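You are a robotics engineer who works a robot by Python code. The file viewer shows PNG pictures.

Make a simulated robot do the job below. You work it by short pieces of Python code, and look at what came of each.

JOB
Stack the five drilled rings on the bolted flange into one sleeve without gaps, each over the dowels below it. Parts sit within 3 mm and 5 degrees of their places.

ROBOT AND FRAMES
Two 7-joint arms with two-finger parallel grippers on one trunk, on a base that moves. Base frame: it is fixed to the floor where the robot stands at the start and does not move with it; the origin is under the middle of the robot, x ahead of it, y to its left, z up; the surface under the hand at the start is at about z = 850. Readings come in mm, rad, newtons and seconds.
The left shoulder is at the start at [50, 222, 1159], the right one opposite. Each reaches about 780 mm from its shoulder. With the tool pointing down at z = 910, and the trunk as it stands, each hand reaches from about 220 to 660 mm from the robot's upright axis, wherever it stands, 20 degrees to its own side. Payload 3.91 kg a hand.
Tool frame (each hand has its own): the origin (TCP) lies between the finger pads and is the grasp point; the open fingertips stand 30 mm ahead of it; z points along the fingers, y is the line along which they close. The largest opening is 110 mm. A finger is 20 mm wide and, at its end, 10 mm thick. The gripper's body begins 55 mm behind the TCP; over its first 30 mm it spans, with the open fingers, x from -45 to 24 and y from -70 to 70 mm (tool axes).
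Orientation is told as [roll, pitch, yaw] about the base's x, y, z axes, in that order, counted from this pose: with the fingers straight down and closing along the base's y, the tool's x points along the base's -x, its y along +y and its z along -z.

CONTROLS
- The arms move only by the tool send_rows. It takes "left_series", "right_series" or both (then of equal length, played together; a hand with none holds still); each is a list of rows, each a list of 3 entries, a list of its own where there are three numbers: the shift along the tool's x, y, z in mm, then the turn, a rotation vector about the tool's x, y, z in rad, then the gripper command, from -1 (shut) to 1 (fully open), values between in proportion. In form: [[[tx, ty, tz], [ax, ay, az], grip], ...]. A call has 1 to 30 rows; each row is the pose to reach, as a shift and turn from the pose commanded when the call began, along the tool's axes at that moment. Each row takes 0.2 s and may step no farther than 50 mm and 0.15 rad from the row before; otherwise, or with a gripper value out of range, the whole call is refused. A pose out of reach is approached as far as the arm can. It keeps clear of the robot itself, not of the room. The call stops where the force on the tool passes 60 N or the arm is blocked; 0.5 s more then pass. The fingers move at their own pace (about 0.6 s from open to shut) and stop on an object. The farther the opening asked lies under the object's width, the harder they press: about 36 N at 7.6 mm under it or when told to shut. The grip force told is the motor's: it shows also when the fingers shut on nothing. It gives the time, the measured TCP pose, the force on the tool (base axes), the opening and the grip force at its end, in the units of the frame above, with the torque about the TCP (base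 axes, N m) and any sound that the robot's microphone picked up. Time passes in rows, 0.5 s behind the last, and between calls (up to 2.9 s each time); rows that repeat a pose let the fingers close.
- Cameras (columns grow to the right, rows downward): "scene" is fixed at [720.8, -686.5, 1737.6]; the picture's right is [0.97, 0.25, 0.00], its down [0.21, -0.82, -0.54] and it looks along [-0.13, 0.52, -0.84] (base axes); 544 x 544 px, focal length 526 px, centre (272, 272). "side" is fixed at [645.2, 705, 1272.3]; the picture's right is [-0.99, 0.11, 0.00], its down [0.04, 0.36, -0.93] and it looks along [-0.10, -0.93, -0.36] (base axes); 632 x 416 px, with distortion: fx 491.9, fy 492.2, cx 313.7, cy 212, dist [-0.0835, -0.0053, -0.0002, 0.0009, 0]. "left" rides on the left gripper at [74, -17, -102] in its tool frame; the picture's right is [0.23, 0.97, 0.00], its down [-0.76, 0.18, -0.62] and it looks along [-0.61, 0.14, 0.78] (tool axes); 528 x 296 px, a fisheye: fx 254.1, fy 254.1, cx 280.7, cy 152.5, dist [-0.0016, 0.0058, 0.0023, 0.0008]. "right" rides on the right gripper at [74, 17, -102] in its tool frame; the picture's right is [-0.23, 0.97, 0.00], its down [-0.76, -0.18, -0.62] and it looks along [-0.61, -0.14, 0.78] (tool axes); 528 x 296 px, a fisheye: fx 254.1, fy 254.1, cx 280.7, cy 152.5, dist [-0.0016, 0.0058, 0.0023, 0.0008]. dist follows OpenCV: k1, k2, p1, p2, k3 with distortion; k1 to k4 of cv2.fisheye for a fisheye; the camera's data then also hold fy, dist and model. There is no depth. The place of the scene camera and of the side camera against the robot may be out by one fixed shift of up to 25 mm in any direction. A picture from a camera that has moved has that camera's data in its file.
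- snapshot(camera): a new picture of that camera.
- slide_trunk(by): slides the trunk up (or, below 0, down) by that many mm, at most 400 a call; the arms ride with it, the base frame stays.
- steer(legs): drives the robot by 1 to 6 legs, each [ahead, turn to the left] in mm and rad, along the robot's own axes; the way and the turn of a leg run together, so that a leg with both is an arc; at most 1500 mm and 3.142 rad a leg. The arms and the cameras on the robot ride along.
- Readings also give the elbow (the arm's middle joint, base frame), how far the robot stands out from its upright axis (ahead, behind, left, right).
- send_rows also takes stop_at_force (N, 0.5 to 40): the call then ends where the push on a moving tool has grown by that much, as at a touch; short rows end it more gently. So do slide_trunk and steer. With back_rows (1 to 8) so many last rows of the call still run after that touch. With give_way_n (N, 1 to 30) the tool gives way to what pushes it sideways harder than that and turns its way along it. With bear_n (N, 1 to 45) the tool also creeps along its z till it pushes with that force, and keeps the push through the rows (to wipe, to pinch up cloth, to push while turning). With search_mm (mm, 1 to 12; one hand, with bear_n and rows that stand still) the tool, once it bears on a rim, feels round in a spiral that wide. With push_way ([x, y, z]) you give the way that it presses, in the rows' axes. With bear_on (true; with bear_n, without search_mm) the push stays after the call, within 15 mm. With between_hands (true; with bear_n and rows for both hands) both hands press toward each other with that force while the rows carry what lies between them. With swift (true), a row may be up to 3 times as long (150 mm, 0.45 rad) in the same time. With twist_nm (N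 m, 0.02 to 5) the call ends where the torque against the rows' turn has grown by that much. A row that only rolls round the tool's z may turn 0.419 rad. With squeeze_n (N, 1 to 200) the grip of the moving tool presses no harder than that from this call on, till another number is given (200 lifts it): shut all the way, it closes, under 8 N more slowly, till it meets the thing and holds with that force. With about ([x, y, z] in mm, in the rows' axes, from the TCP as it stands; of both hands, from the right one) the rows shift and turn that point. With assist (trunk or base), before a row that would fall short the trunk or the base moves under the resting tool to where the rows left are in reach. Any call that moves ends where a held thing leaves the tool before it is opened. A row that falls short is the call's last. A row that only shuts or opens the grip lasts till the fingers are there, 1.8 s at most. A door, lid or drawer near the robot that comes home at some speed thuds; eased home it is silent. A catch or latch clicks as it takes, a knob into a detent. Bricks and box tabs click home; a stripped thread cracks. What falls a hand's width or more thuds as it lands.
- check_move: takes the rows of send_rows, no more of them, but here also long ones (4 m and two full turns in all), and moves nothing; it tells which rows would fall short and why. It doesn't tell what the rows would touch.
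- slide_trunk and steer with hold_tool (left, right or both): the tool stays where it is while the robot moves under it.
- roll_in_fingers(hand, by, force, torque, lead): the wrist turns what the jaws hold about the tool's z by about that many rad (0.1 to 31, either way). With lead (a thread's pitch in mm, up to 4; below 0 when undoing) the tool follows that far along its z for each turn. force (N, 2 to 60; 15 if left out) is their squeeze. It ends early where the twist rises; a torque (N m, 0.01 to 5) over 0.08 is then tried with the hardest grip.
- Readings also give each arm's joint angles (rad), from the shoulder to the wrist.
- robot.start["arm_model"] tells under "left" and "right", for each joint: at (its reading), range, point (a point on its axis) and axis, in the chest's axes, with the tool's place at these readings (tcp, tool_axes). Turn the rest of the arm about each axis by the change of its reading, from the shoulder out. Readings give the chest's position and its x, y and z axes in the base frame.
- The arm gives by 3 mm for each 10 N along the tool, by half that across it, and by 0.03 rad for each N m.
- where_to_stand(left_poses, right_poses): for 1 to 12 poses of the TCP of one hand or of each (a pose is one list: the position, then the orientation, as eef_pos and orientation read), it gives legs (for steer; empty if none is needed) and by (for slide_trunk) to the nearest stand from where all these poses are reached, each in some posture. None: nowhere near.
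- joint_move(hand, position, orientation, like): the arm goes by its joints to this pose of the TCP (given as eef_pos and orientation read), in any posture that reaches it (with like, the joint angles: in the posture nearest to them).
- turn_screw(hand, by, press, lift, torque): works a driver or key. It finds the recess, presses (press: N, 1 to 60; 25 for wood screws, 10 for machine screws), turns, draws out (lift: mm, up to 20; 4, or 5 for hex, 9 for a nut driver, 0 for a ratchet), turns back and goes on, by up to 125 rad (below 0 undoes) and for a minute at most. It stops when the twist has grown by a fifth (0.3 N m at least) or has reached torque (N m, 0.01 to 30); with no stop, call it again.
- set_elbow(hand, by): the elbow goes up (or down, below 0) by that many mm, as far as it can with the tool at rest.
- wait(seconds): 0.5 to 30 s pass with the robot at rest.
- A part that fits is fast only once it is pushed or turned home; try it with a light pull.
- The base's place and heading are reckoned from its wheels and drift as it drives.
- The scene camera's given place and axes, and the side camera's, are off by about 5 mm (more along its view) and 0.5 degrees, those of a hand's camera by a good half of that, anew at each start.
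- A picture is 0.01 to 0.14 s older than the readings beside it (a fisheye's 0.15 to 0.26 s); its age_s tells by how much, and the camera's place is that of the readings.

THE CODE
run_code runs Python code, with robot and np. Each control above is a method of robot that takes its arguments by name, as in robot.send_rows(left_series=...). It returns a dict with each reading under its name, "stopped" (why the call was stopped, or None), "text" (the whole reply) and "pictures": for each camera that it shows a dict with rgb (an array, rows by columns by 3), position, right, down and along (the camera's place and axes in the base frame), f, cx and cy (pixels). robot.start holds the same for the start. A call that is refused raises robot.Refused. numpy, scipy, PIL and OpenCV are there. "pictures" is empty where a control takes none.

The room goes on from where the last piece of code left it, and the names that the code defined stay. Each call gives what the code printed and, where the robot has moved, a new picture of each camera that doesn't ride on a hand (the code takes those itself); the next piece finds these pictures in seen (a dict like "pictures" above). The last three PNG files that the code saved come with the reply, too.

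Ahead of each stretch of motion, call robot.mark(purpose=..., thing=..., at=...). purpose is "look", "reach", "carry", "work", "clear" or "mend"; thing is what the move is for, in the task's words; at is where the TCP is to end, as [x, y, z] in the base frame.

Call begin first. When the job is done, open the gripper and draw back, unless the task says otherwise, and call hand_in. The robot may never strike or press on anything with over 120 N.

Request:
begin()

```text
The code runs in /workdir/runs/start0.
clock: 0.0
left_eef_pos: [397.7, 72.8, 1134.7]
left_orientation: [0.0, -0.001, 0.002]
left_wrist_force: [-0.8, 0.2, 0.1]
left_moment: [-0.01, 0.0, 0.0]
left_gripper_width: 109.9
left_gripper_force: 0.2
left_joint angles: [2.011, 0.469, -1.566, 1.719, -1.15, 1.71, -1.861]
left_elbow: [296.2, 338.2, 1274.8]
right_eef_pos: [357.2, -275.9, 1001.5]
right_orientation: [-0.001, -0.001, 0.0]
right_wrist_force: [0.0, -0.2, -0.2]
right_moment: [0.0, 0.02, 0.0]
right_gripper_width: 110.1
right_gripper_force: 0.2
right_joint angles: [-0.576, 2.194, 0.483, 2.155, 1.923, -1.15, 0.833]
right_elbow: [164.3, -460.5, 1302.6]
trunk travel left (down, up): [-401.0, 81.0]
robot x, y, heading: [4.2, -4.4, 0.005]
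stands out: [442.0, 293.0, 395.0, 533.0]
chest position: [-0.7, 0.6, 1159.9]
chest axes: [[1.0, 0.0, 0.0], [0.0, 1.0, 0.0], [0.0, 0.0, 1.0]]
at 0 s; pictures: scene, side
```

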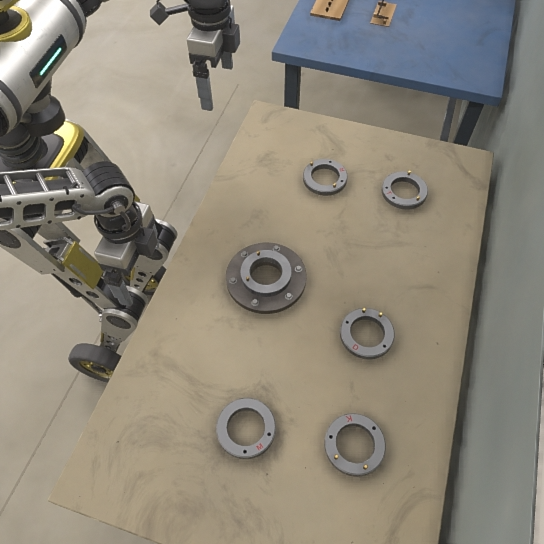

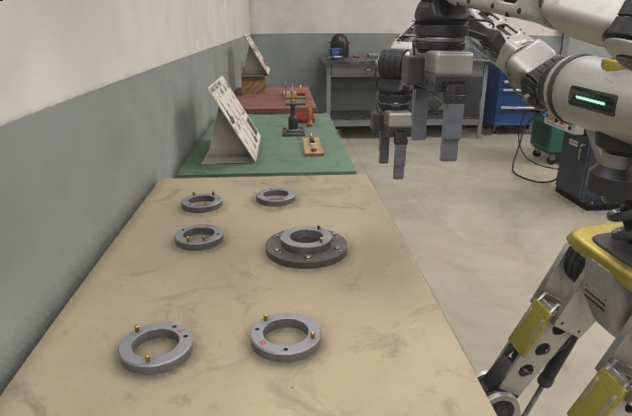

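```python
import cv2
from PIL import Image
print(robot.start.keys())
P=robot.start['pictures']
for k,v in P.items():
    print(k,{a:(b if a!='rgb' else b.shape) for a,b in v.items()})
print(robot.start['arm_model'])
def save(img,name):
    Image.fromarray(np.ascontiguousarray(img)).save(name)
def crop(img,x0,y0,x1,y1,s):
    return cv2.resize(img[y0:y1,x0:x1],None,fx=s,fy=s,interpolation=cv2.INTER_CUBIC)
save(crop(P['scene']['rgb'],200,140,450,490,4),'a.png')
save(crop(P['side']['rgb'],100,170,370,390,5),'b.png')
L=robot.snapshot(camera='left'); R=robot.snapshot(camera='right')
print(L['text'])
print({a:(b if a!='rgb' else b.shape) for a,b in L['pictures']['left'].items()})
save(np.vstack([crop(L['pictures']['left']['rgb'],0,0,528,296,2),crop(R['pictures']['right']['rgb'],0,0,528,296,2)]),'c.png')
```

```text
dict_keys(['stopped', 'text', 'clock', 'left_eef_pos', 'left_orientation', 'left_wrist_force', 'left_moment', 'left_gripper_width', 'left_gripper_force', 'left_joint angles', 'left_elbow', 'right_eef_pos', 'right_orientation', 'right_wrist_force', 'right_moment', 'right_gripper_width', 'right_gripper_force', 'right_joint angles', 'right_elbow', 'trunk travel left (down, up)', 'robot x, y, heading', 'stands out', 'chest position', 'chest axes', 'pictures', 'arm_model'])
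scene {'position': array([ 720.8, -686.5, 1737.6]), 'right': array([0.9682, 0.2501, 0.    ]), 'down': array([ 0.2107, -0.8157, -0.5388]), 'along': array([-0.1347,  0.5217, -0.8424]), 'f': 526.5, 'cx': 272.0, 'cy': 272.0, 'age_s': 0.036, 'rgb': (544, 544, 3)}
right {'position': array([ 282.1, -259. , 1102.1]), 'right': array([2.287e-01, 9.736e-01, 8.000e-04]), 'down': array([ 0.761 , -0.1792,  0.6235]), 'along': array([ 0.6071, -0.1419, -0.7818]), 'f': 254.1, 'cx': 280.7, 'cy': 152.5, 'fy': 254.1, 'dist': array([-0.0016,  0.0058,  0.0023,  0.0008]), 'model': 'fisheye', 'age_s': 0.245, 'rgb': (296, 528, 3)}
left {'position': array([ 323.6,   55.1, 1236.8]), 'right': array([-2.298e-01,  9.732e-01, -4.000e-04]), 'down': array([0.7618, 0.1801, 0.6223]), 'along': array([ 0.6058,  0.1427, -0.7828]), 'f': 254.1, 'cx': 280.7, 'cy': 152.5, 'fy': 254.1, 'dist': array([-0.0016,  0.0058,  0.0023,  0.0008]), 'model': 'fisheye', 'age_s': 0.172, 'rgb': (296, 528, 3)}
side {'position': array([ 645.2,  705. , 1272.3]), 'right': array([-0.9937,  0.1116,  0.    ]), 'down': array([ 0.0407,  0.3622, -0.9312]), 'along': array([-0.104 , -0.9254, -0.3645]), 'f': 491.9, 'cx': 313.7, 'cy': 212.0, 'fy': 492.2, 'dist': array([-0.0835, -0.0053, -0.0002,  0.0009,  0.    ]), 'model': 'radial', 'age_s': 0.037, 'rgb': (416, 632, 3)}
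{'left': {'at': [2.01027, 0.47037, -1.56539, 1.71915, -1.15035, 1.7099, -1.86], 'range': [[-1.15192, 2.96706], [-0.40143, 2.56563], [-2.56563, 2.56563], [0.03491, 2.51327], [-2.86234, 2.86234], [-2.00713, 2.00713], [-3.00197, 3.00197]], 'point': [[50.0, 157.8, 0.0], [50.0, 222.2, 0.0], [122.0, 262.7, 33.9], [298.2, 339.3, 116.8], [341.6, 258.2, 137.8], [397.2, 72.4, 165.1], [397.3, 72.4, 110.1]], 'axis': [[0.0, -1.0, 0.0], [-0.4255, 0.0, 0.905], [-0.8067, -0.4532, -0.3793], [0.4277, -0.0048, -0.9039], [-0.2842, 0.9486, -0.1395], [0.9579, 0.287, 0.0002], [-0.0005, 0.0007, 1.0]], 'slides': [False, False, False, False, False, False, False], 'tcp': [397.3, 72.3, -24.9], 'tool_axes': [[-1.0, -0.0019, -0.0005], [-0.0019, 1.0, -0.0007], [0.0005, -0.0007, -1.0]]}, 'right': {'at': [-0.57666, 2.19301, 0.48398, 2.15601, 1.9237, -1.1507, 0.83235], 'range': [[-1.15192, 2.96706], [-0.40143, 2.56563], [-2.56563, 2.56563], [0.03491, 2.51327], [-2.86234, 2.86234], [-2.00713, 2.00713], [-3.00197, 3.00197]], 'point': [[50.0, -157.8, 0.0], [50.0, -222.2, 0.0], [78.4, -294.8, 43.6], [163.5, -458.6, 142.1], [236.0, -407.0, 110.8], [356.4, -274.8, 30.9], [356.4, -274.8, -24.1]], 'axis': [[0.0, -1.0, 0.0], [-0.8383, 0.0, 0.5452], [0.3178, -0.8126, 0.4886], [0.002, 0.5159, 0.8566], [0.6149, 0.6749, -0.4079], [0.7393, -0.6734, 0.0003], [0.0002, -0.0002, -1.0]], 'slides': [False, False, False, False, False, False, False], 'tcp': [356.5, -274.9, -159.1], 'tool_axes': [[-1.0, 0.0004, -0.0002], [0.0004, 1.0, -0.0002], [0.0002, -0.0002, -1.0]]}}
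taken
{'position': array([ 323.6,   55.1, 1236.8]), 'right': array([-2.298e-01,  9.732e-01, -4.000e-04]), 'down': array([0.7618, 0.1801, 0.6223]), 'along': array([ 0.6058,  0.1427, -0.7828]), 'f': 254.1, 'cx': 280.7, 'cy': 152.5, 'fy': 254.1, 'dist': array([-0.0016,  0.0058,  0.0023,  0.0008]), 'model': 'fisheye', 'age_s': 0.172, 'rgb': (296, 528, 3)}
at 0 s; pictures: a.png, b.png, c.png
```

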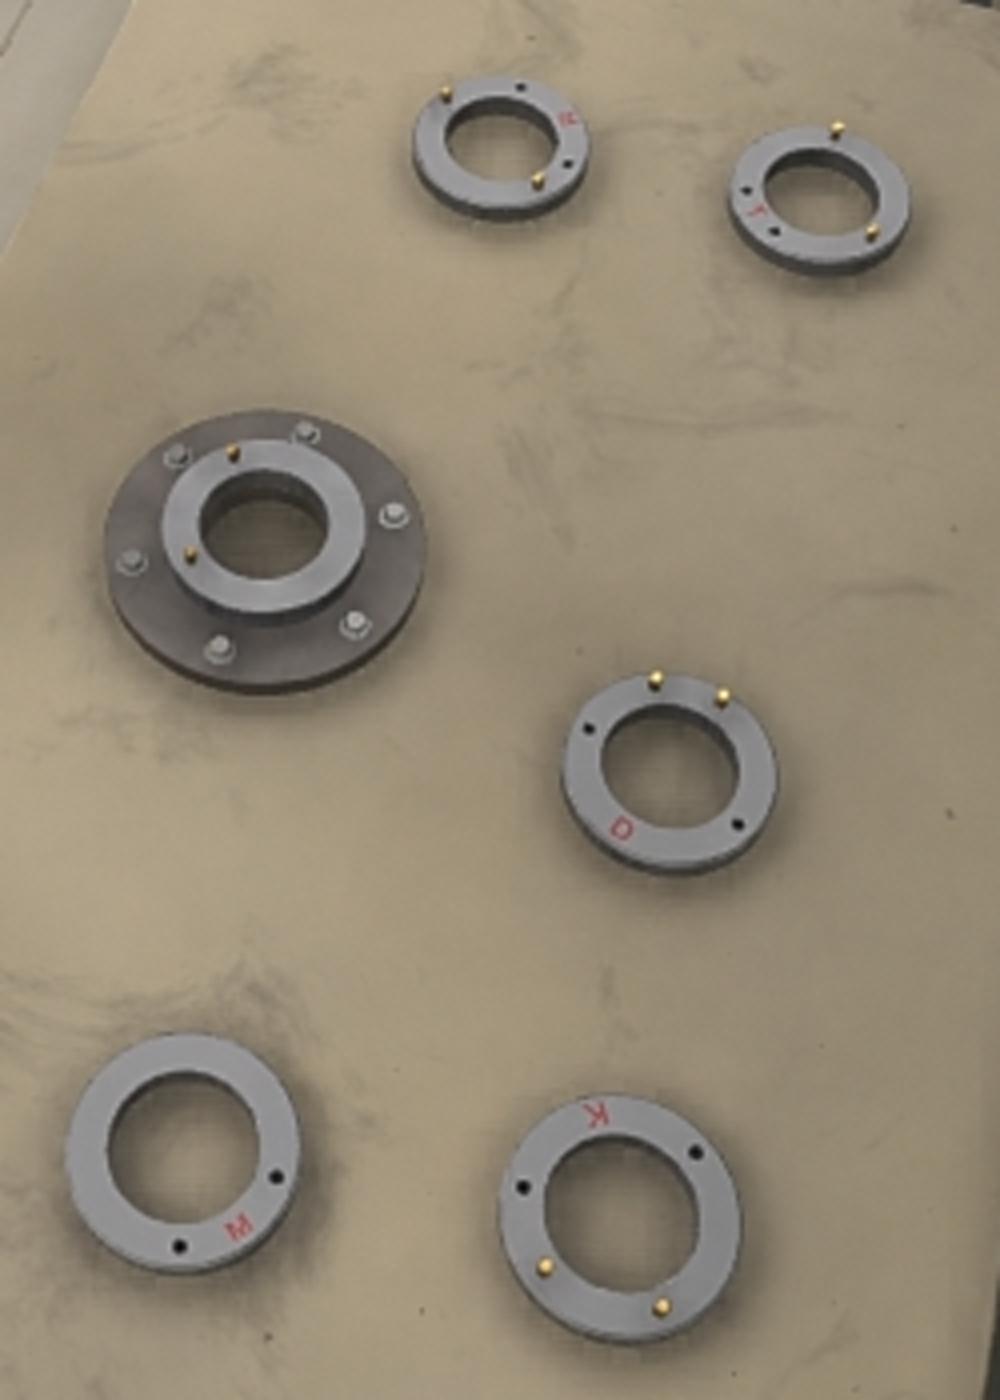

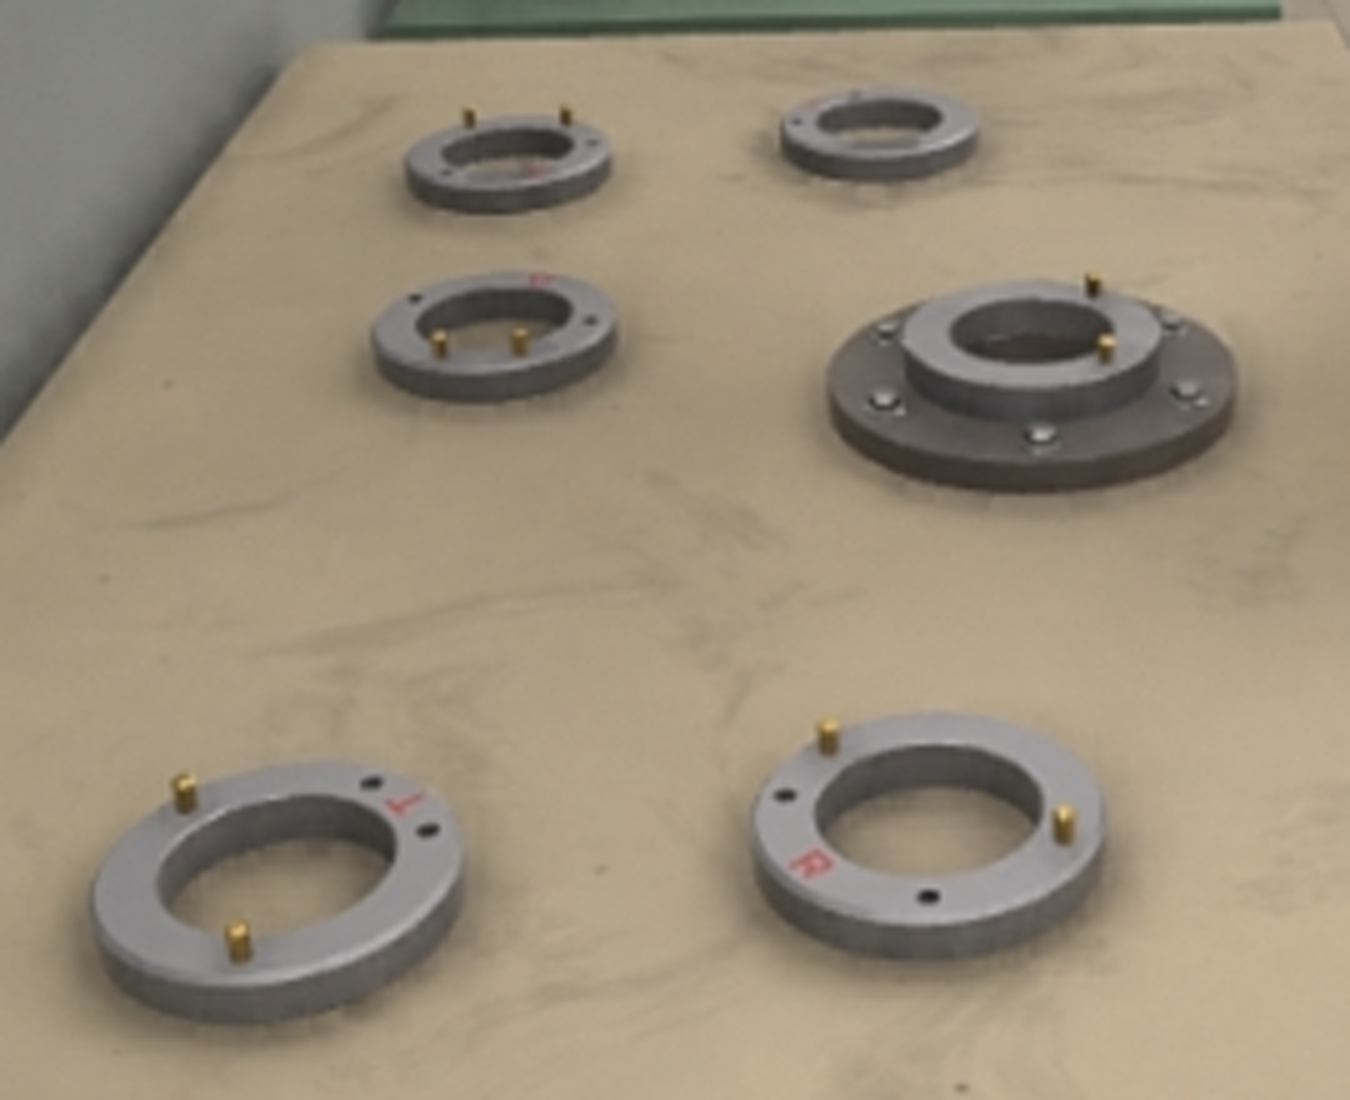

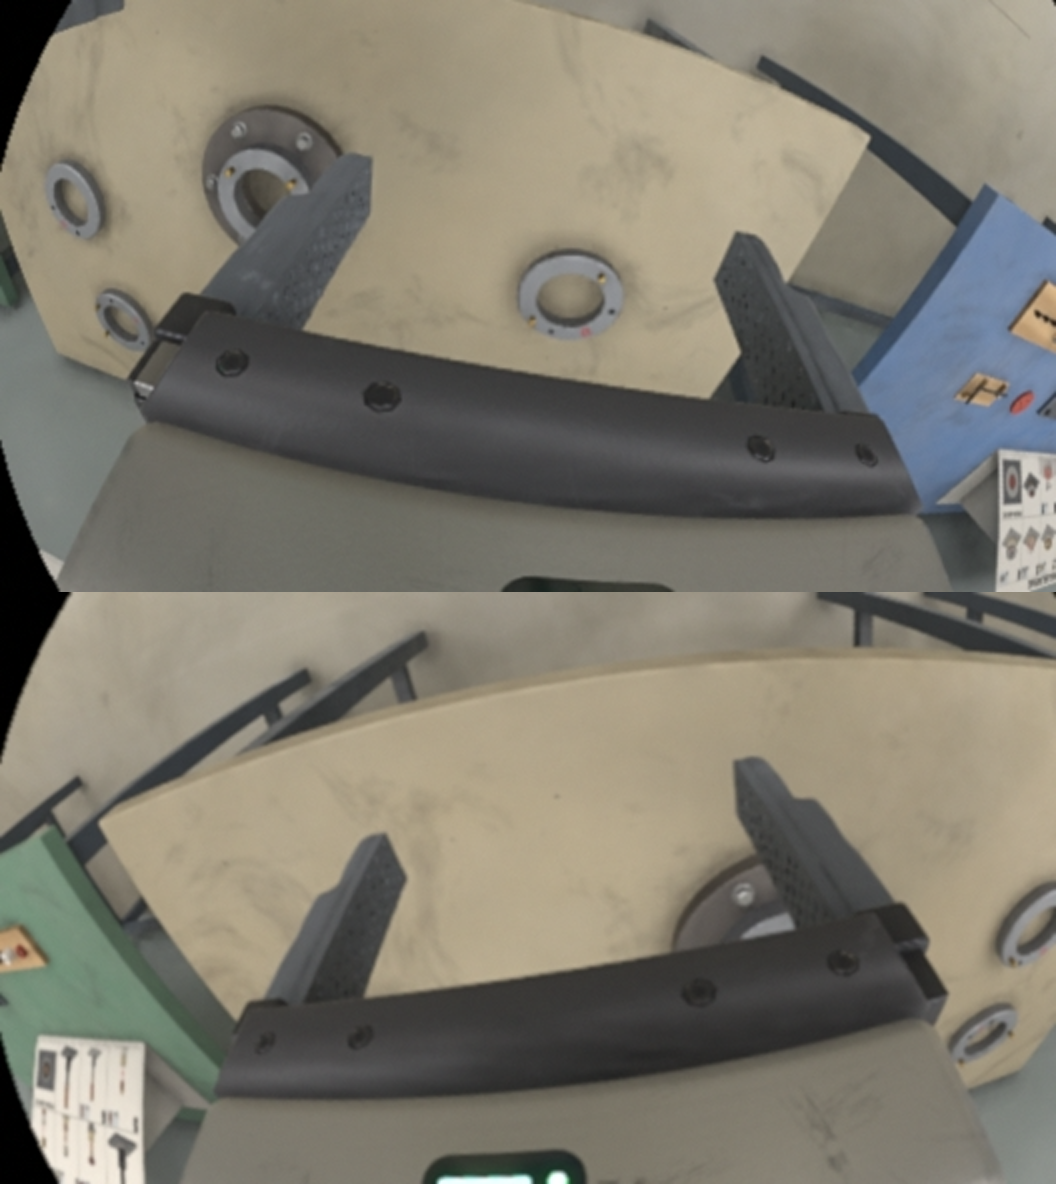

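```python
from scipy.spatial.transform import Rotation as Rot
from scipy.optimize import least_squares
from scipy.ndimage import map_coordinates
def camR(c):
    M=np.array([c['right'],c['down'],c['along']],float)
    U,_,Vt=np.linalg.svd(M); return U@Vt
def proj(c,X):
    X=np.asarray(X,float); q=(X-c['position'])@camR(c).T
    fx=c['f']; fy=c.get('fy',fx); m=c.get('model')
    if m=='fisheye':
        r=np.hypot(q[...,0],q[...,1]); th=np.arctan2(r,q[...,2]); k=c['dist']
        td=th*(1+k[0]*th**2+k[1]*th**4+k[2]*th**6+k[3]*th**8)
        s=td/np.maximum(r,1e-9); x=q[...,0]*s; y=q[...,1]*s
    else:
        x=q[...,0]/q[...,2]; y=q[...,1]/q[...,2]
        if m=='radial':
            k1,k2,p1,p2,k3=c['dist']; r2=x*x+y*y; g=1+k1*r2+k2*r2**2+k3*r2**3
            x,y=x*g+2*p1*x*y+p2*(r2+2*x*x), y*g+p1*(r2+2*y*y)+2*p2*x*y
    return np.stack([fx*x+c['cx'],fy*y+c['cy']],-1)
def ray(c,uv):
    uv=np.asarray(uv,float); fx=c['f']; fy=c.get('fy',fx); m=c.get('model')
    x=(uv[...,0]-c['cx'])/fx; y=(uv[...,1]-c['cy'])/fy
    if m=='fisheye':
        td=np.hypot(x,y); th=td.copy(); k=c['dist']
        for _ in range(20): th=td/(1+k[0]*th**2+k[1]*th**4+k[2]*th**6+k[3]*th**8)
        s=np.sin(th)/np.maximum(td,1e-9); d=np.stack([x*s,y*s,np.cos(th)],-1)
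    else:
        if m=='radial':
            k1,k2,p1,p2,k3=c['dist']; x0,y0=x,y
            for _ in range(20):
                r2=x*x+y*y; g=1+k1*r2+k2*r2**2+k3*r2**3
                x,y=(x0-2*p1*x*y-p2*(r2+2*x*x))/g,(y0-p1*(r2+2*y*y)-2*p2*x*y)/g
        d=np.stack([x,y,np.ones_like(x)],-1); d/=np.linalg.norm(d,axis=-1,keepdims=True)
    return d@camR(c)
def hit(c,uv,z):
    d=ray(c,uv); t=(z-c['position'][2])/d[...,2]; return c['position']+d*t[...,None]
def tri(obs):
    A=np.zeros((3,3)); b=np.zeros(3)
    for c,uv in obs:
        d=ray(c,uv); M=np.eye(3)-np.outer(d,d); A+=M; b+=M@c['position']
    X=np.linalg.solve(A,b); return X,[np.round(proj(c,X)-uv,1) for c,uv in obs]
def snap(name,n=6):
    ims=[]
    for i in range(n):
        c=robot.snapshot(camera=name)['pictures'][name]; ims.append(c['rgb'].astype(float))
    c=dict(c); c['fl']=np.mean(ims,0); c['rgb']=np.clip(c['fl']+.5,0,255).astype(np.uint8); c['sd']=np.std(ims,0).mean(); return c
def rect(c,cen,z,half=60,s=4):
    # top view: picture right = +x, up = +y
    g=np.arange(-half,half,1/s)+0.5/s
    XX,YY=np.meshgrid(cen[0]+g,cen[1]-g)
    uv=proj(c,np.stack([XX,YY,np.full_like(XX,z)],-1)).astype(np.float32)
    return cv2.remap(c['rgb'],uv[...,0],uv[...,1],cv2.INTER_CUBIC)
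S0=snap('scene',10); D0=snap('side',10); L0=snap('left',10); R0=snap('right',10)
print(S0['sd'],D0['sd'],L0['sd'])
sa=lambda x,y:np.array([200+(x+.5)/4-.5,140+(y+.5)/4-.5]); sb=lambda x,y:np.array([100+(x+.5)/5-.5,170+(y+.5)/5-.5])
pairs={'Rh1':((521,87),(929,896)),'Rh2':((568,163),(785,795)),'Th1':((747,190),(428,831)),'Th2':((775,231),(372,782)),
'Dh1':((589,728),(590,320)),'Dh2':((738,824),(415,298)),'Kh1':((524,1186),(592,143)),'Kh2':((696,1152),(446,173)),'Mh1':((276,1177),(797,121)),'Mh2':((180,1246),(857,95)),
'Rd1':((446,93),(1064,818)),'Rd2':((538,180),(828,730)),'Td1':((837,128),(238,935)),'Td2':((872,231),(185,786)),'Fd1':((233,452),(1106,345)),'Fd2':((190,554),(1093,280)),
'Dd1':((656,679),(519,338)),'Dd2':((723,696),(440,341)),'Kd1':((545,1267),(566,113)),'Kd2':((662,1307),(469,115))}
for k,(a,b) in pairs.items():
    X,e=tri([(S0,sa(*a)),(D0,sb(*b))]); print(k,X.round(1),e)
```

```text
0.7099339976501327 0.706657016360445 6.2105565926563795
Rh1 [628.6 171.2 869.9] [array([-2.5, -0.6]), array([-4.4,  0.6])]
Rh2 [665.4 120.8 870. ] [array([-2.3, -0.4]), array([-3.7,  0.4])]
Th1 [763.8 125.9 868.8] [array([-2.3, -0. ]), array([-3.6, -0. ])]
Th2 [782.6 100.4 868.9] [array([-2.2, -0. ]), array([-3.4, -0.1])]
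Dh1 [ 740.2 -220.   869.6] [array([-1.5, -0.2]), array([-1.4,  0. ])]
Dh2 [ 814.  -251.   869.6] [array([-1.3, -0.1]), array([-1.1, -0.1])]
Kh1 [ 752.5 -433.2  870.2] [array([-1. , -0.2]), array([-0.7,  0. ])]
Kh2 [ 818.7 -401.6  869.3] [array([-0.8, -0.1]), array([-0.6, -0. ])]
Mh1 [ 653.4 -454.7  869.8] [array([-1.1, -0.3]), array([-0.7,  0.1])]
Mh2 [ 622.8 -490.9  870. ] [array([-1.3, -0.4]), array([-0.8,  0.1])]
Rd1 [590.  150.1 876.6] [array([-2.3, -0.7]), array([-3.9,  0.7])]
Rd2 [652.4  98.9 876.2] [array([-2.3, -0.4]), array([-3.4,  0.4])]
Td1 [805.3 176.6 875.7] [array([-2.3,  0.1]), array([-4. , -0.2])]
Td2 [832.7 107.1 875.4] [array([-2.1,  0.2]), array([-3.1, -0.3])]
Fd1 [ 542.9 -124.7  890.8] [array([-2.1, -0.8]), array([-2.3,  0.5])]
Fd2 [ 539.5 -186.8  891. ] [array([-1.8, -0.7]), array([-1.8,  0.4])]
Dd1 [ 765.5 -190.7  876.1] [array([-1.6, -0.2]), array([-1.5, -0. ])]
Dd2 [ 796.7 -191.8  875.9] [array([-1.8, -0.1]), array([-1.7, -0.1])]
Kd1 [ 766.8 -463.9  875.6] [array([-0.8, -0.1]), array([-0.5, -0. ])]
Kd2 [ 814.5 -467.4  875.3] [array([-0.6, -0.1]), array([-0.4, -0. ])]
at 0 s; pictures: none, as the robot has not moved
```

```python
cen0={'F':(264,525,882),'R':(502,140,868),'T':(820,192,868),'D':(671,768,868),'K':(620,1214,868),'M':(184,1148,868)}
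C0={k:hit(S0,sa(v[0],v[1]),v[2]) for k,v in cen0.items()}
print({k:v.round(1) for k,v in C0.items()})
ims=[rect(S0,v,v[2],55,4) for v in C0.values()]
save(np.vstack([np.hstack(ims[:3]),np.hstack(ims[3:])]),'a.png')
ims=[rect(D0,v+[7,0,0],v[2],55,4) for v in C0.values()]
save(np.vstack([np.hstack(ims[:3]),np.hstack(ims[3:])]),'b.png')
l=[robot.snapshot(camera='left')['pictures']['left'] for i in range(3)]
print([(x['position'],x['rgb'].mean()) for x in l], R0['sd'])
save(np.vstack([crop(L0['rgb'],0,0,528,296,2),crop(l[0]['rgb'],0,0,528,296,2)]),'c.png')
```

```text
{'F': array([ 571.4, -157.2,  882. ]), 'R': array([631.8, 130.4, 868. ]), 'T': array([807.5, 136.3, 868. ]), 'D': array([ 782.9, -229.7,  868. ]), 'K': array([ 794. , -433.7,  868. ]), 'M': array([ 615.3, -452.2,  868. ])}
[(array([ 323.6,   55.1, 1236.8]), np.float64(125.3338899979525)), (array([ 323.6,   55.1, 1236.8]), np.float64(132.52000366844118)), (array([ 323.6,   55.1, 1236.8]), np.float64(123.21060904654655))] 5.651780167014154
at 0 s; pictures: a.png, b.png, c.png
```

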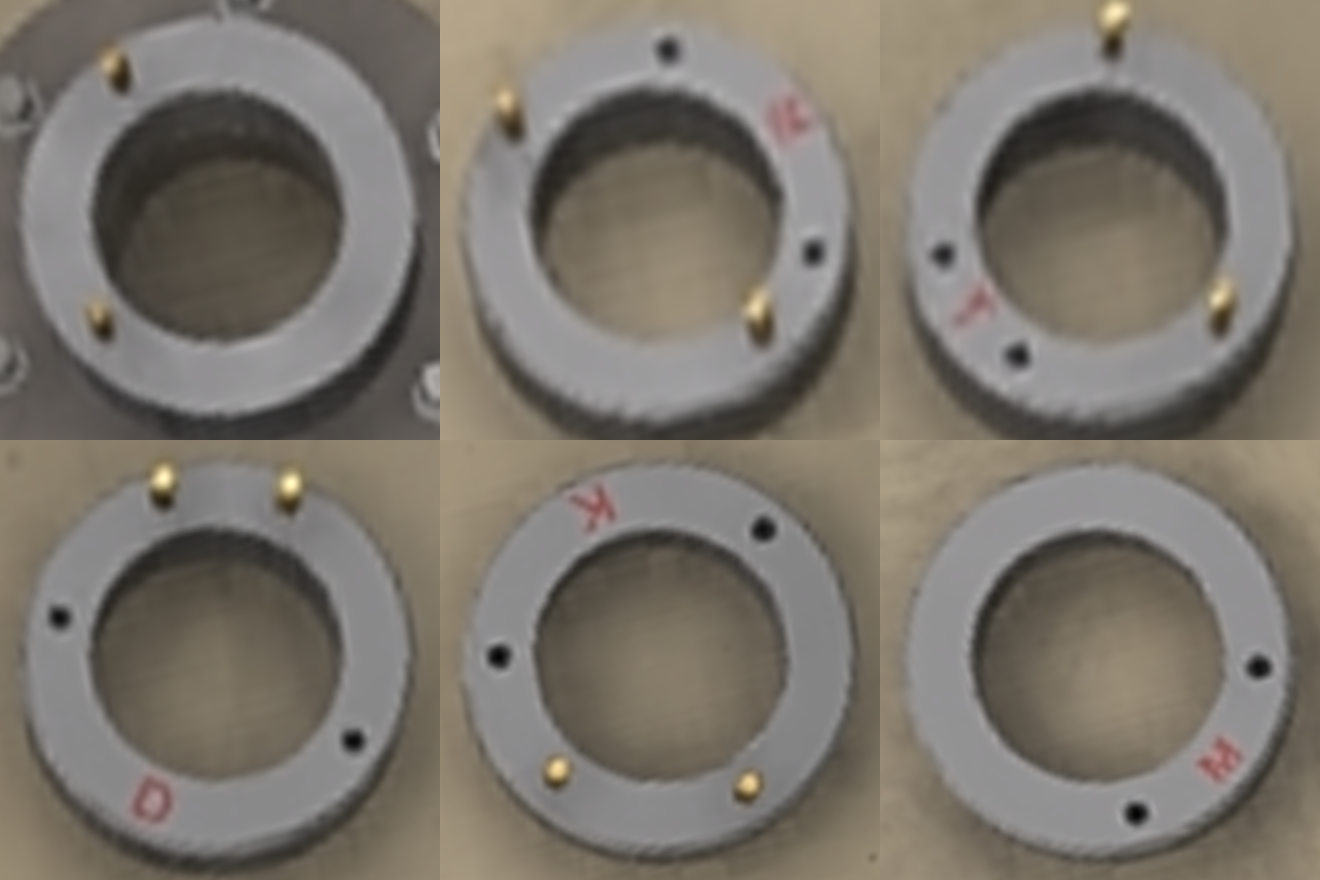

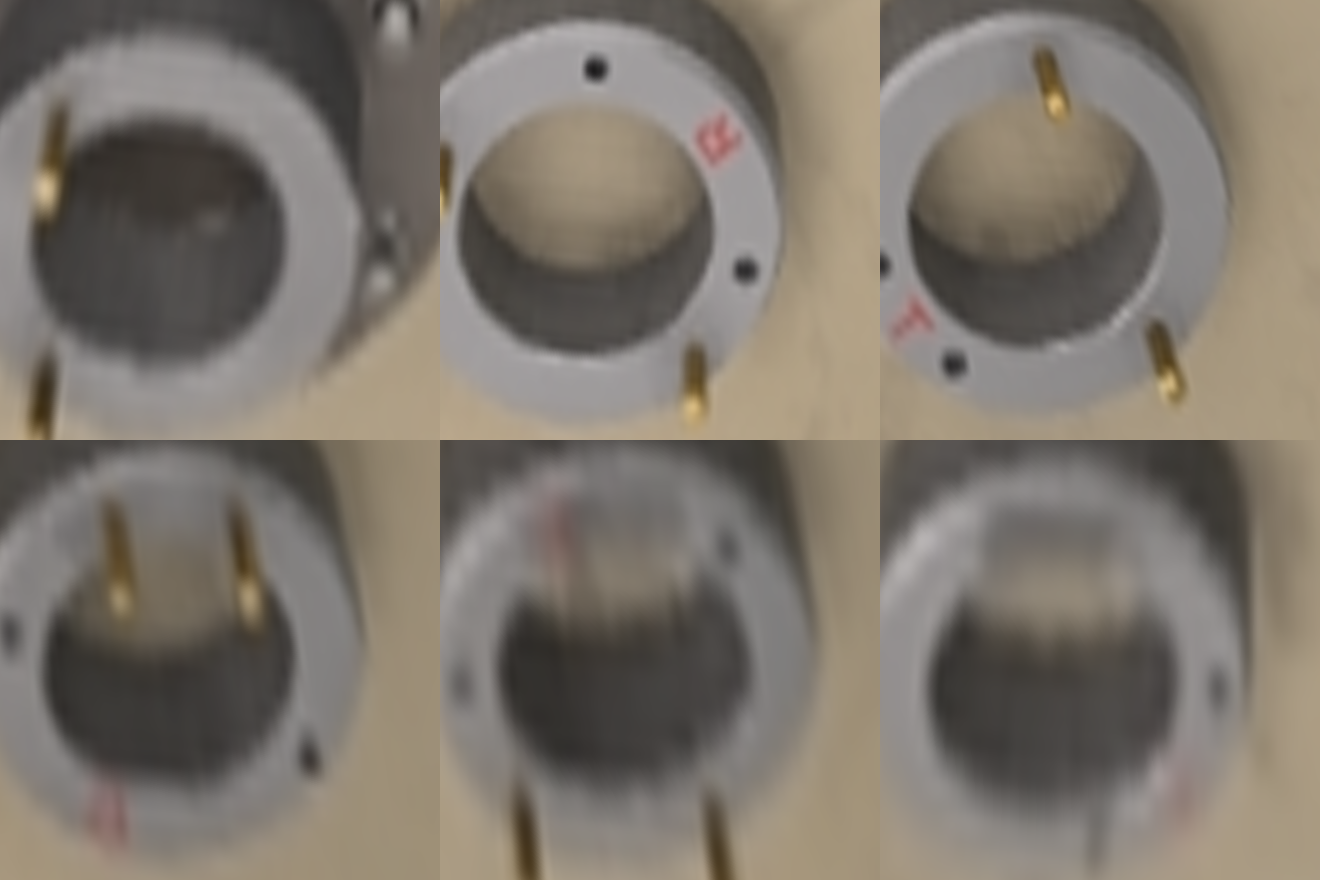

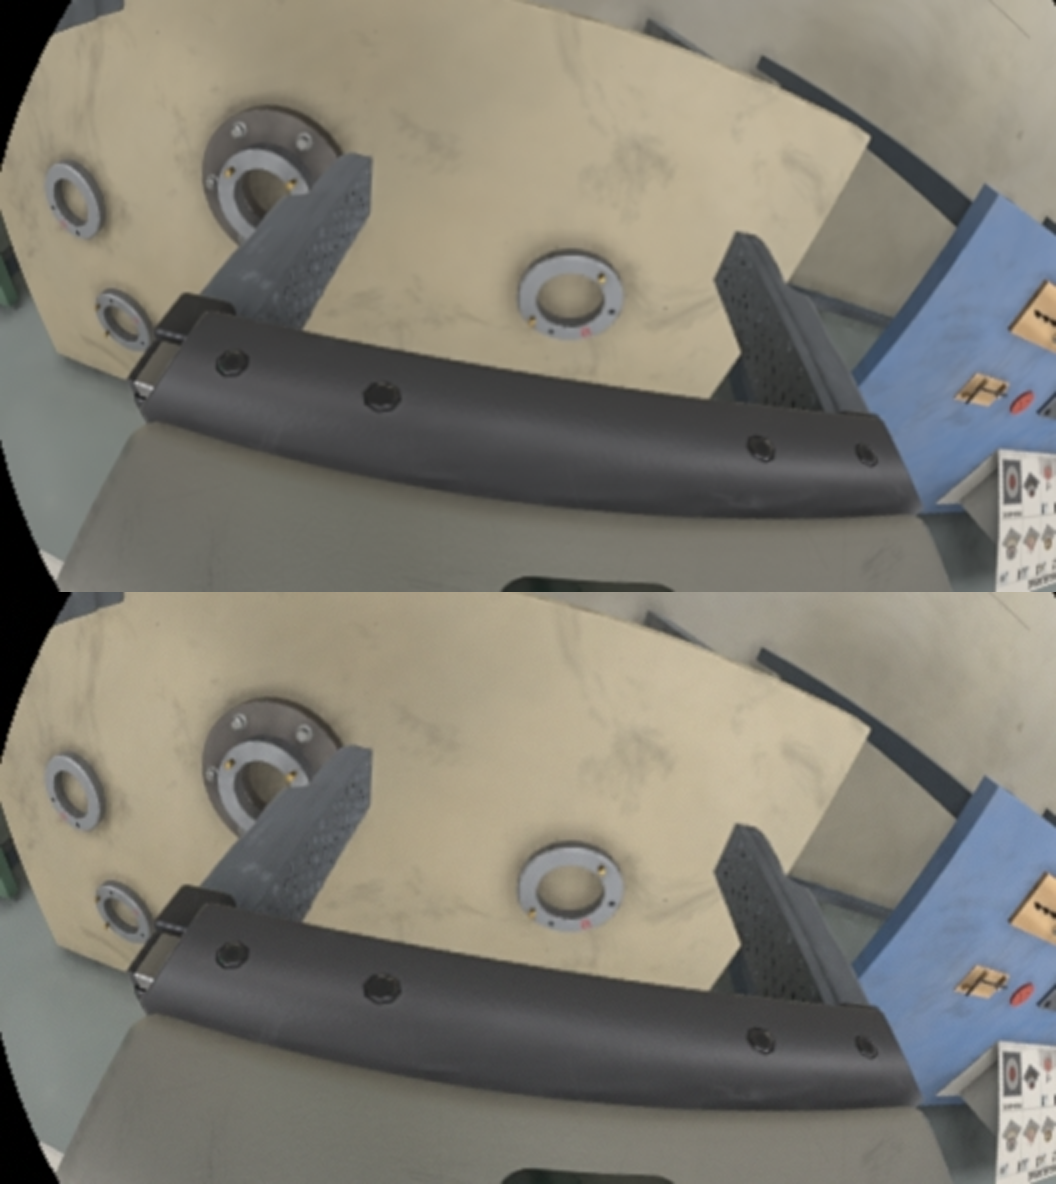

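```python
for uv in [(254,100),(49,500),(493,152)]: print(hit(S0,uv,854).round())
for uv in [(367,175),(485,415),(160,179)]: print(hit(D0,uv,854).round())
print(hit(R0,(50,(820-592)/2),854).round(),hit(R0,(350,(652-592)/2),854).round(),hit(L0,(434,67),854).round())
print('R by left cam',hit(L0,(571/2,299/2),868).round(1))
print('wheel',hit(S0,(97,362),90).round(), 'knee', tri([(S0,np.array([119,323.])),(D0,np.array([497,410.]))]))
rad=np.radians
rots={'R':139.3,'D':122.1,'T':-7.5,'K':-101.7,'M':-155.5}
def pose(p,z,y): return [float(p[0]),float(p[1]),float(z),0,0,float(rad(y))]
lp=[pose(C0['R'],886,-120),pose(C0['F'],930,19),pose(C0['T'],886,-20),pose(C0['T'],950,-20),pose(C0['F'],980,-27)]
rp=[pose(C0['D'],886,-60),pose(C0['F'],950,62),pose(C0['K'],886,50),pose(C0['K'],950,50),pose(C0['F'],980,-52),pose(C0['M'],886,80),pose(C0['F'],1000,-75)]
r=robot.where_to_stand(left_poses=lp,right_poses=rp); print(r['text'])
save(crop(S0['rgb'],0,0,300,440,3),'a.png'); save(crop(D0['rgb'],340,0,632,416,3),'b.png')
```

```text
[407. 347. 854.]
[ 348. -635.  854.]
[995. 311. 854.]
[ 340. -631.  854.]
[402. 301. 854.]
[ 932. -662.  854.]
[ 323. -626.  854.] [ 341. -203.  854.] [373. 341. 854.]
R by left cam [600.1 129.3 868. ]
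wheel [ -21. -159.   90.] knee (array([ 121.36215384, -134.23754727,  410.60958047]), [array([-3.6, -2. ]), array([-4.6,  1.7])])
legs: [[0.0, -0.321], [237.2, 0.0], [0.0, 0.321]]
by: 0.0
at 0 s; pictures: scene, side, a.png, b.png
```

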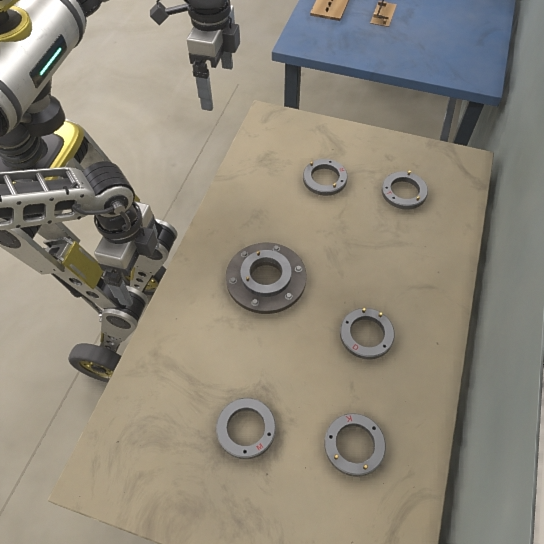

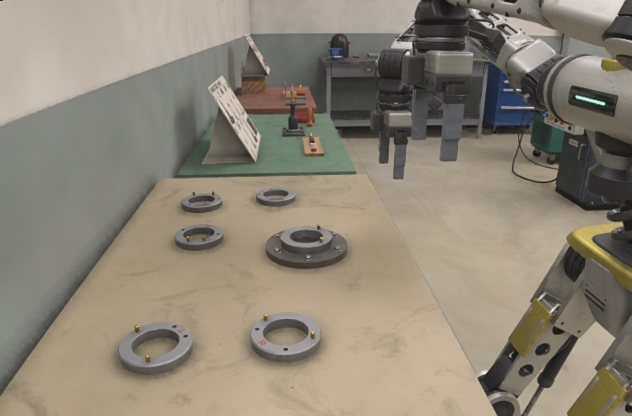

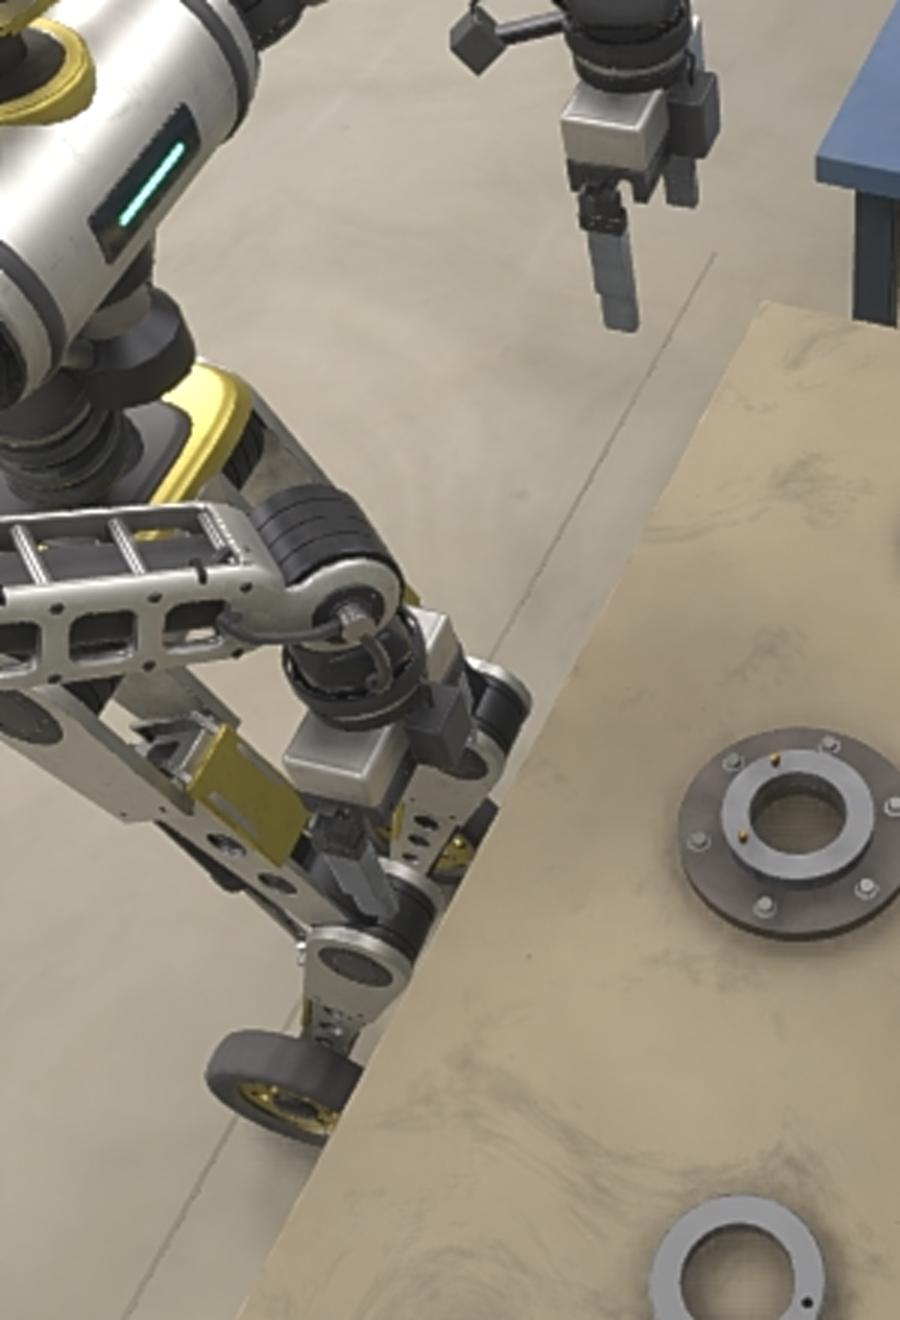

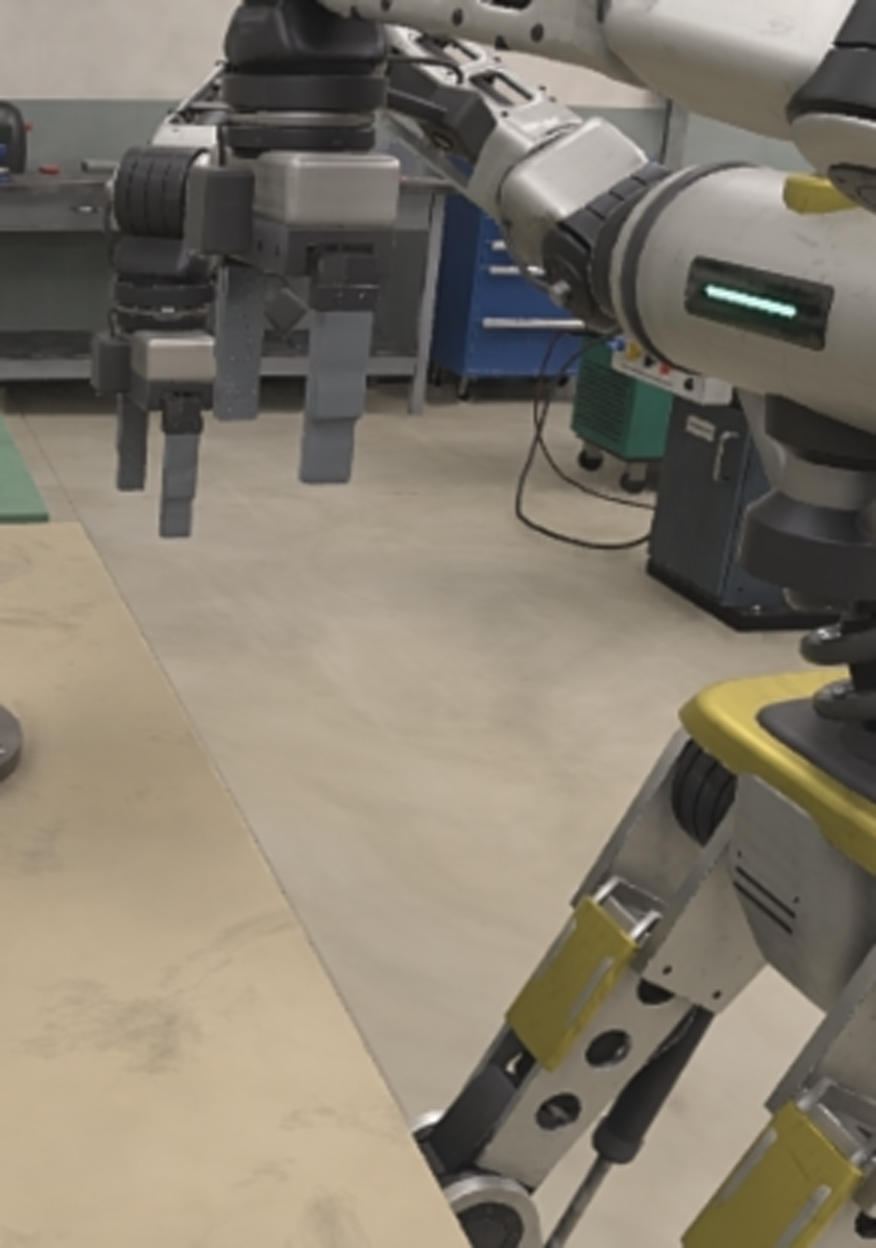

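```python
def hity(c,uv,y):
    d=ray(c,uv); t=(y-c['position'][1])/d[1]; return c['position']+d*t
for nm,uv in [('hip',(567,237)),('thigh top',(535,300)),('pad',(509,338)),('knee',(478,375))]:
    print(nm,[hity(D0,uv,y).round() for y in (-170,-110)])
# fingertips predicted vs seen
for nm,X in [('L+',[397.7,72.8+60,1104.7]),('L-',[397.7,72.8-60,1104.7]),('R+',[357.2,-275.9+60,971.5]),('R-',[357.2,-275.9-60,971.5])]:
    print(nm,proj(D0,X).round(1),proj(S0,X).round(1))
print('seen side',[(round(340+x/3,1),round(y/3,1)) for x,y in [(326,481),(236,417),(176,535),(130,488)]])
print(tri([(S0,np.array([622/3,328/3])),(D0,np.array([340+236/3,417/3]))]))
print(tri([(S0,np.array([682/3,204/3])),(D0,np.array([340+326/3,481/3]))]))
print(tri([(S0,np.array([378/3,914/3])),(D0,np.array([340+130/3,488/3]))]))
AM=robot.start['arm_model']
def fk(h,q,chest):
    m=AM[h]; Rm=np.eye(3); t=np.zeros(3); pts=[]
    for i in range(7):
        a=np.array(m['axis'][i]); a/=np.linalg.norm(a); p=np.array(m['point'][i]); pts.append(Rm@p+t+chest)
        Ri=Rot.from_rotvec(a*(q[i]-m['at'][i])).as_matrix(); t=Rm@(p-Ri@p)+t; Rm=Rm@Ri
    return Rm@np.array(m['tcp'])+t+chest, Rm@np.array(m['tool_axes']).T, pts
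RD=np.diag([-1.,1,-1])
def ori2R(o): return Rot.from_euler('xyz',o).as_matrix()@RD
def ik(h,p,yaw,q0,chest,w=3):
    Rt=ori2R([0,0,rad(yaw)]); lo,hi=np.array(AM[h]['range']).T
    def f(q):
        x,Rm,_=fk(h,q,chest); return np.r_[x-p,200*Rot.from_matrix(Rm@Rt.T).as_rotvec(),w*(q-q0)[:6]]
    s=least_squares(f,np.clip(q0,lo+1e-3,hi-1e-3),bounds=(lo,hi)); return s.x,np.linalg.norm(s.fun[:6])
C1={k:v+[-27,0,0] for k,v in C0.items()}
ch=np.array([215,0,1160.])
for h,ks in [('left','RFTF'),('right','DFKFMF')]:
    q=np.array(AM[h]['at']); p=fk(h,q,ch)[0]
    for k in ks:
        g=np.r_[C1[k][:2],886 if k!='F' else 940]
        for s in np.linspace(0,1,6)[1:]: q,e=ik(h,p+(g-p)*s,0,q,ch)
        p=g; print(h,k,q.round(2),round(e,1),fk(h,q,ch)[2][3].round())
```

```text
hip [array([  -0., -170.,  846.]), array([  44., -110.,  875.])]
thigh top [array([  47., -170.,  694.]), array([  88., -110.,  733.])]
pad [array([  94., -170.,  596.]), array([ 131., -110.,  642.])]
knee [array([ 155., -170.,  496.]), array([ 189., -110.,  549.])]
L+ [458.  163.4] [215.4  64.7]
L- [427.1 141.5] [194.9 105.7]
R+ [404.4 179.7] [140.7 245.3]
R- [389.3 163.6] [113.3 302.1]
seen side [(448.7, 160.3), (418.7, 139.0), (398.7, 178.3), (383.3, 162.7)]
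(array([ 416.28983071,   12.62328961, 1105.66339118]), [array([-2.7, -2.3]), array([-3.6,  2.1])])
(array([ 416.27488368,  133.46095599, 1105.81193761]), [array([-2.6, -2.5]), array([-4.5,  2.8])])
(array([ 375.49575953, -334.39527   ,  972.81237943]), [array([-2.3, -1.3]), array([-1.7,  0.8])])
left R [ 1.59  0.66 -1.88  1.95 -1.67  1.29 -1.84] 0.0 [ 511.  391. 1159.]
left F [ 1.61 -0.25 -1.71  1.41 -1.51  1.43 -1.49] 0.0 [ 548.  129. 1168.]
left T [ 1.51  0.33 -1.78  1.03 -1.5   1.35 -2.45] 0.0 [ 552.  301. 1139.]
left F [ 1.61 -0.25 -1.7   1.41 -1.51  1.44 -1.49] 0.0 [ 548.  129. 1167.]
right D [-1.15  2.57  0.64  1.5   2.05 -0.85  0.6 ] 38.4 [ 505. -374. 1250.]
right F [-0.94  2.53  0.74  2.25  1.75 -0.94  1.36] 0.0 [ 476. -383. 1296.]
right K [-1.15  2.57  0.18  1.08  2.64 -0.86 -0.15] 22.8 [ 503. -381. 1244.]
right F [-0.9   2.57  0.69  2.25  1.78 -0.89  1.35] 0.0 [ 475. -374. 1308.]
right M [-0.69  1.93  0.17  1.75  1.78 -0.99  0.28] 0.0 [ 349. -500. 1230.]
right F [-0.9   2.57  0.69  2.25  1.78 -0.89  1.35] 0.0 [ 475. -374. 1308.]
at 0 s; pictures: none, as the robot has not moved
```

```python
def adj(c,d):
    c=dict(c); Rm=Rot.from_rotvec(d[3:6]).as_matrix(); M=camR(c)@Rm.T
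    c['position']=c['position']+d[:3]; c['right'],c['down'],c['along']=M; return c
save(np.hstack([crop(L0['rgb'],250,115,320,180,9),crop(L0['rgb'],95,55,165,120,9)]),'a.png')
def blob(c,uv,r=3,sign=-1):
    g=c['fl'].mean(2); uv=np.array(uv,float)
    x0,y0=np.round(uv).astype(int); yy,xx=np.mgrid[y0-r:y0+r+1,x0-r:x0+r+1]; p=g[yy,xx]; m=np.hypot(xx-uv[0],yy-uv[1])<=r+.3
    f=lambda a:(a[0]+sign*a[1]*np.exp(-((xx-a[2])**2/(2*a[4]**2)+(yy-a[3])**2/(2*a[5]**2)))-p)[m]
    s=least_squares(f,[np.median(p),60,uv[0],uv[1],1.2,1.2]); return s.x[2:4]
ang0={'F':([],[126,224.7]),'R':([86.2,-14],[149,-49.2]),'T':([194.5,238.9],[86.5,-43.7]),'D':([166.5,327.7],[109.3,65]),'K':([180,51.2],[229.7,302]),'M':([-3.9,-76.7],[])}
obs=[]
for k,(a,b) in pairs.items():
    ua,ub=sa(*a),sb(*b)
    if k[1]=='h':
        ua=blob(S0,ua)
        if k[0] in 'RT': ub=blob(D0,ub)
    w=1 if k[1]=='h' else .6
    obs+= [(k,'S',ua,w),(k,'D',ub,w)]
for k,uv in [('Rh1',(611.5/2,312/2)),('Rh2',(551/2,331/2))]: obs.append((k,'L',blob(L0,uv,2),1))
obs+=[('Mh1','L',np.array([77/2,231.5/2])-.25,.5),('Mh2','L',np.array([52/2,207.5/2])-.25,.5)]
known=[('S',[397.7,12.8,1104.7],(622/3-.3,328/3-.3)),('D',[397.7,12.8,1104.7],(340+236/3-.3,417/3-.3)),('S',[397.7,132.8,1104.7],(682/3-.3,204/3-.3)),('D',[397.7,132.8,1104.7],(340+326/3-.3,481/3-.3)),('S',[357.2,-335.9,971.5],(378/3-.3,914/3-.3)),('D',[357.2,-335.9,971.5],(340+130/3-.3,488/3-.3)),('D',[357.2,-215.9,971.5],(340+176/3-.3,535/3-.3))]
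keys=list(pairs)
def unpack(x):
    cams={'S':adj(S0,np.r_[x[0:3]+x[18:21],x[3:6]]),'D':adj(D0,np.r_[x[6:9]+x[18:21],x[9:12]]),'L':adj(L0,x[12:18])}
    zs={'h':x[21],'d':x[22]}; pts={k:np.r_[x[24+2*i:26+2*i],x[23] if k[0]=='F' else zs[k[1]]] for i,k in enumerate(keys)}
    return cams,pts
def res(x):
    cams,pts=unpack(x); r=[(proj(cams[c],pts[k])-uv)*w/.2 for k,c,uv,w in obs]+[(proj(cams[c],X)-uv)/.7 for c,X,uv in known]
    r+=[x[0:3]/5,x[3:6]/.006,x[6:9]/5,x[9:12]/.006,x[12:15]/2,x[15:18]/.004,x[18:21]/15]; return np.concatenate(r)
x0=np.r_[np.zeros(21),868,875,890,np.concatenate([tri([(S0,sa(*a)),(D0,sb(*b))])[0][:2] for a,b in pairs.values()])]
s=least_squares(res,x0,x_scale='jac'); camsA,ptsA=unpack(s.x); xA=s.x
np.set_printoptions(suppress=True,linewidth=160)
print(s.x[:24].round(4),np.sqrt(np.mean(s.fun**2)))
for k,v in ptsA.items(): print(k,v.round(1))
for k in 'FRDTKM':
    print(k,[round(np.linalg.norm(ptsA[k+t+'1']-ptsA[k+t+'2']),1) for t in 'hd' if k+t+'1' in ptsA], hit(camsA['S'],sa(*cen0[k][:2]),s.x[21]+(15 if k=='F' else 0)).round(1))
```

```text
[ -1.1152   1.0035   5.5954  -0.005    0.0044   0.0084  -0.1033  -0.8161  -5.5019  -0.0019  -0.002   -0.0038   1.7039   1.4984   1.0223   0.0033  -0.0035
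   0.0001 -10.9649   1.6856   0.8456 867.6352 874.2798 888.4791] 0.4630430323656778
Rh1 [610.6 172.7 867.6]
Rh2 [647.6 122.4 867.6]
Th1 [745.8 128.6 867.6]
Th2 [764.6 103.7 867.6]
Dh1 [ 723.2 -218.3  867.6]
Dh2 [ 797.2 -248.8  867.6]
Kh1 [ 736.1 -432.8  867.6]
Kh2 [ 802.3 -400.4  867.6]
Mh1 [ 636.7 -454.8  867.6]
Mh2 [ 606.1 -491.8  867.6]
Rd1 [572.2 151.3 874.3]
Rd2 [634.7 100.9 874.3]
Td1 [787.  179.8 874.3]
Td2 [814.6 110.7 874.3]
Fd1 [ 525.3 -124.   888.5]
Fd2 [ 522.  -186.3  888.5]
Dd1 [ 748.6 -188.4  874.3]
Dd2 [ 779.8 -189.3  874.3]
Kd1 [ 750.6 -463.3  874.3]
Kd2 [ 798.4 -466.5  874.3]
F [np.float64(62.4)] [ 550.4 -157.8  882.6]
R [np.float64(62.5), np.float64(80.3)] [608.7 130.9 867.6]
D [np.float64(80.1), np.float64(31.2)] [ 763.4 -228.6  867.6]
T [np.float64(31.2), np.float64(74.5)] [784.9 137.5 867.6]
K [np.float64(73.8), np.float64(47.9)] [ 776.4 -433.3  867.6]
M [np.float64(48.0)] [ 596.7 -453.2  867.6]
at 0 s; pictures: a.png
```

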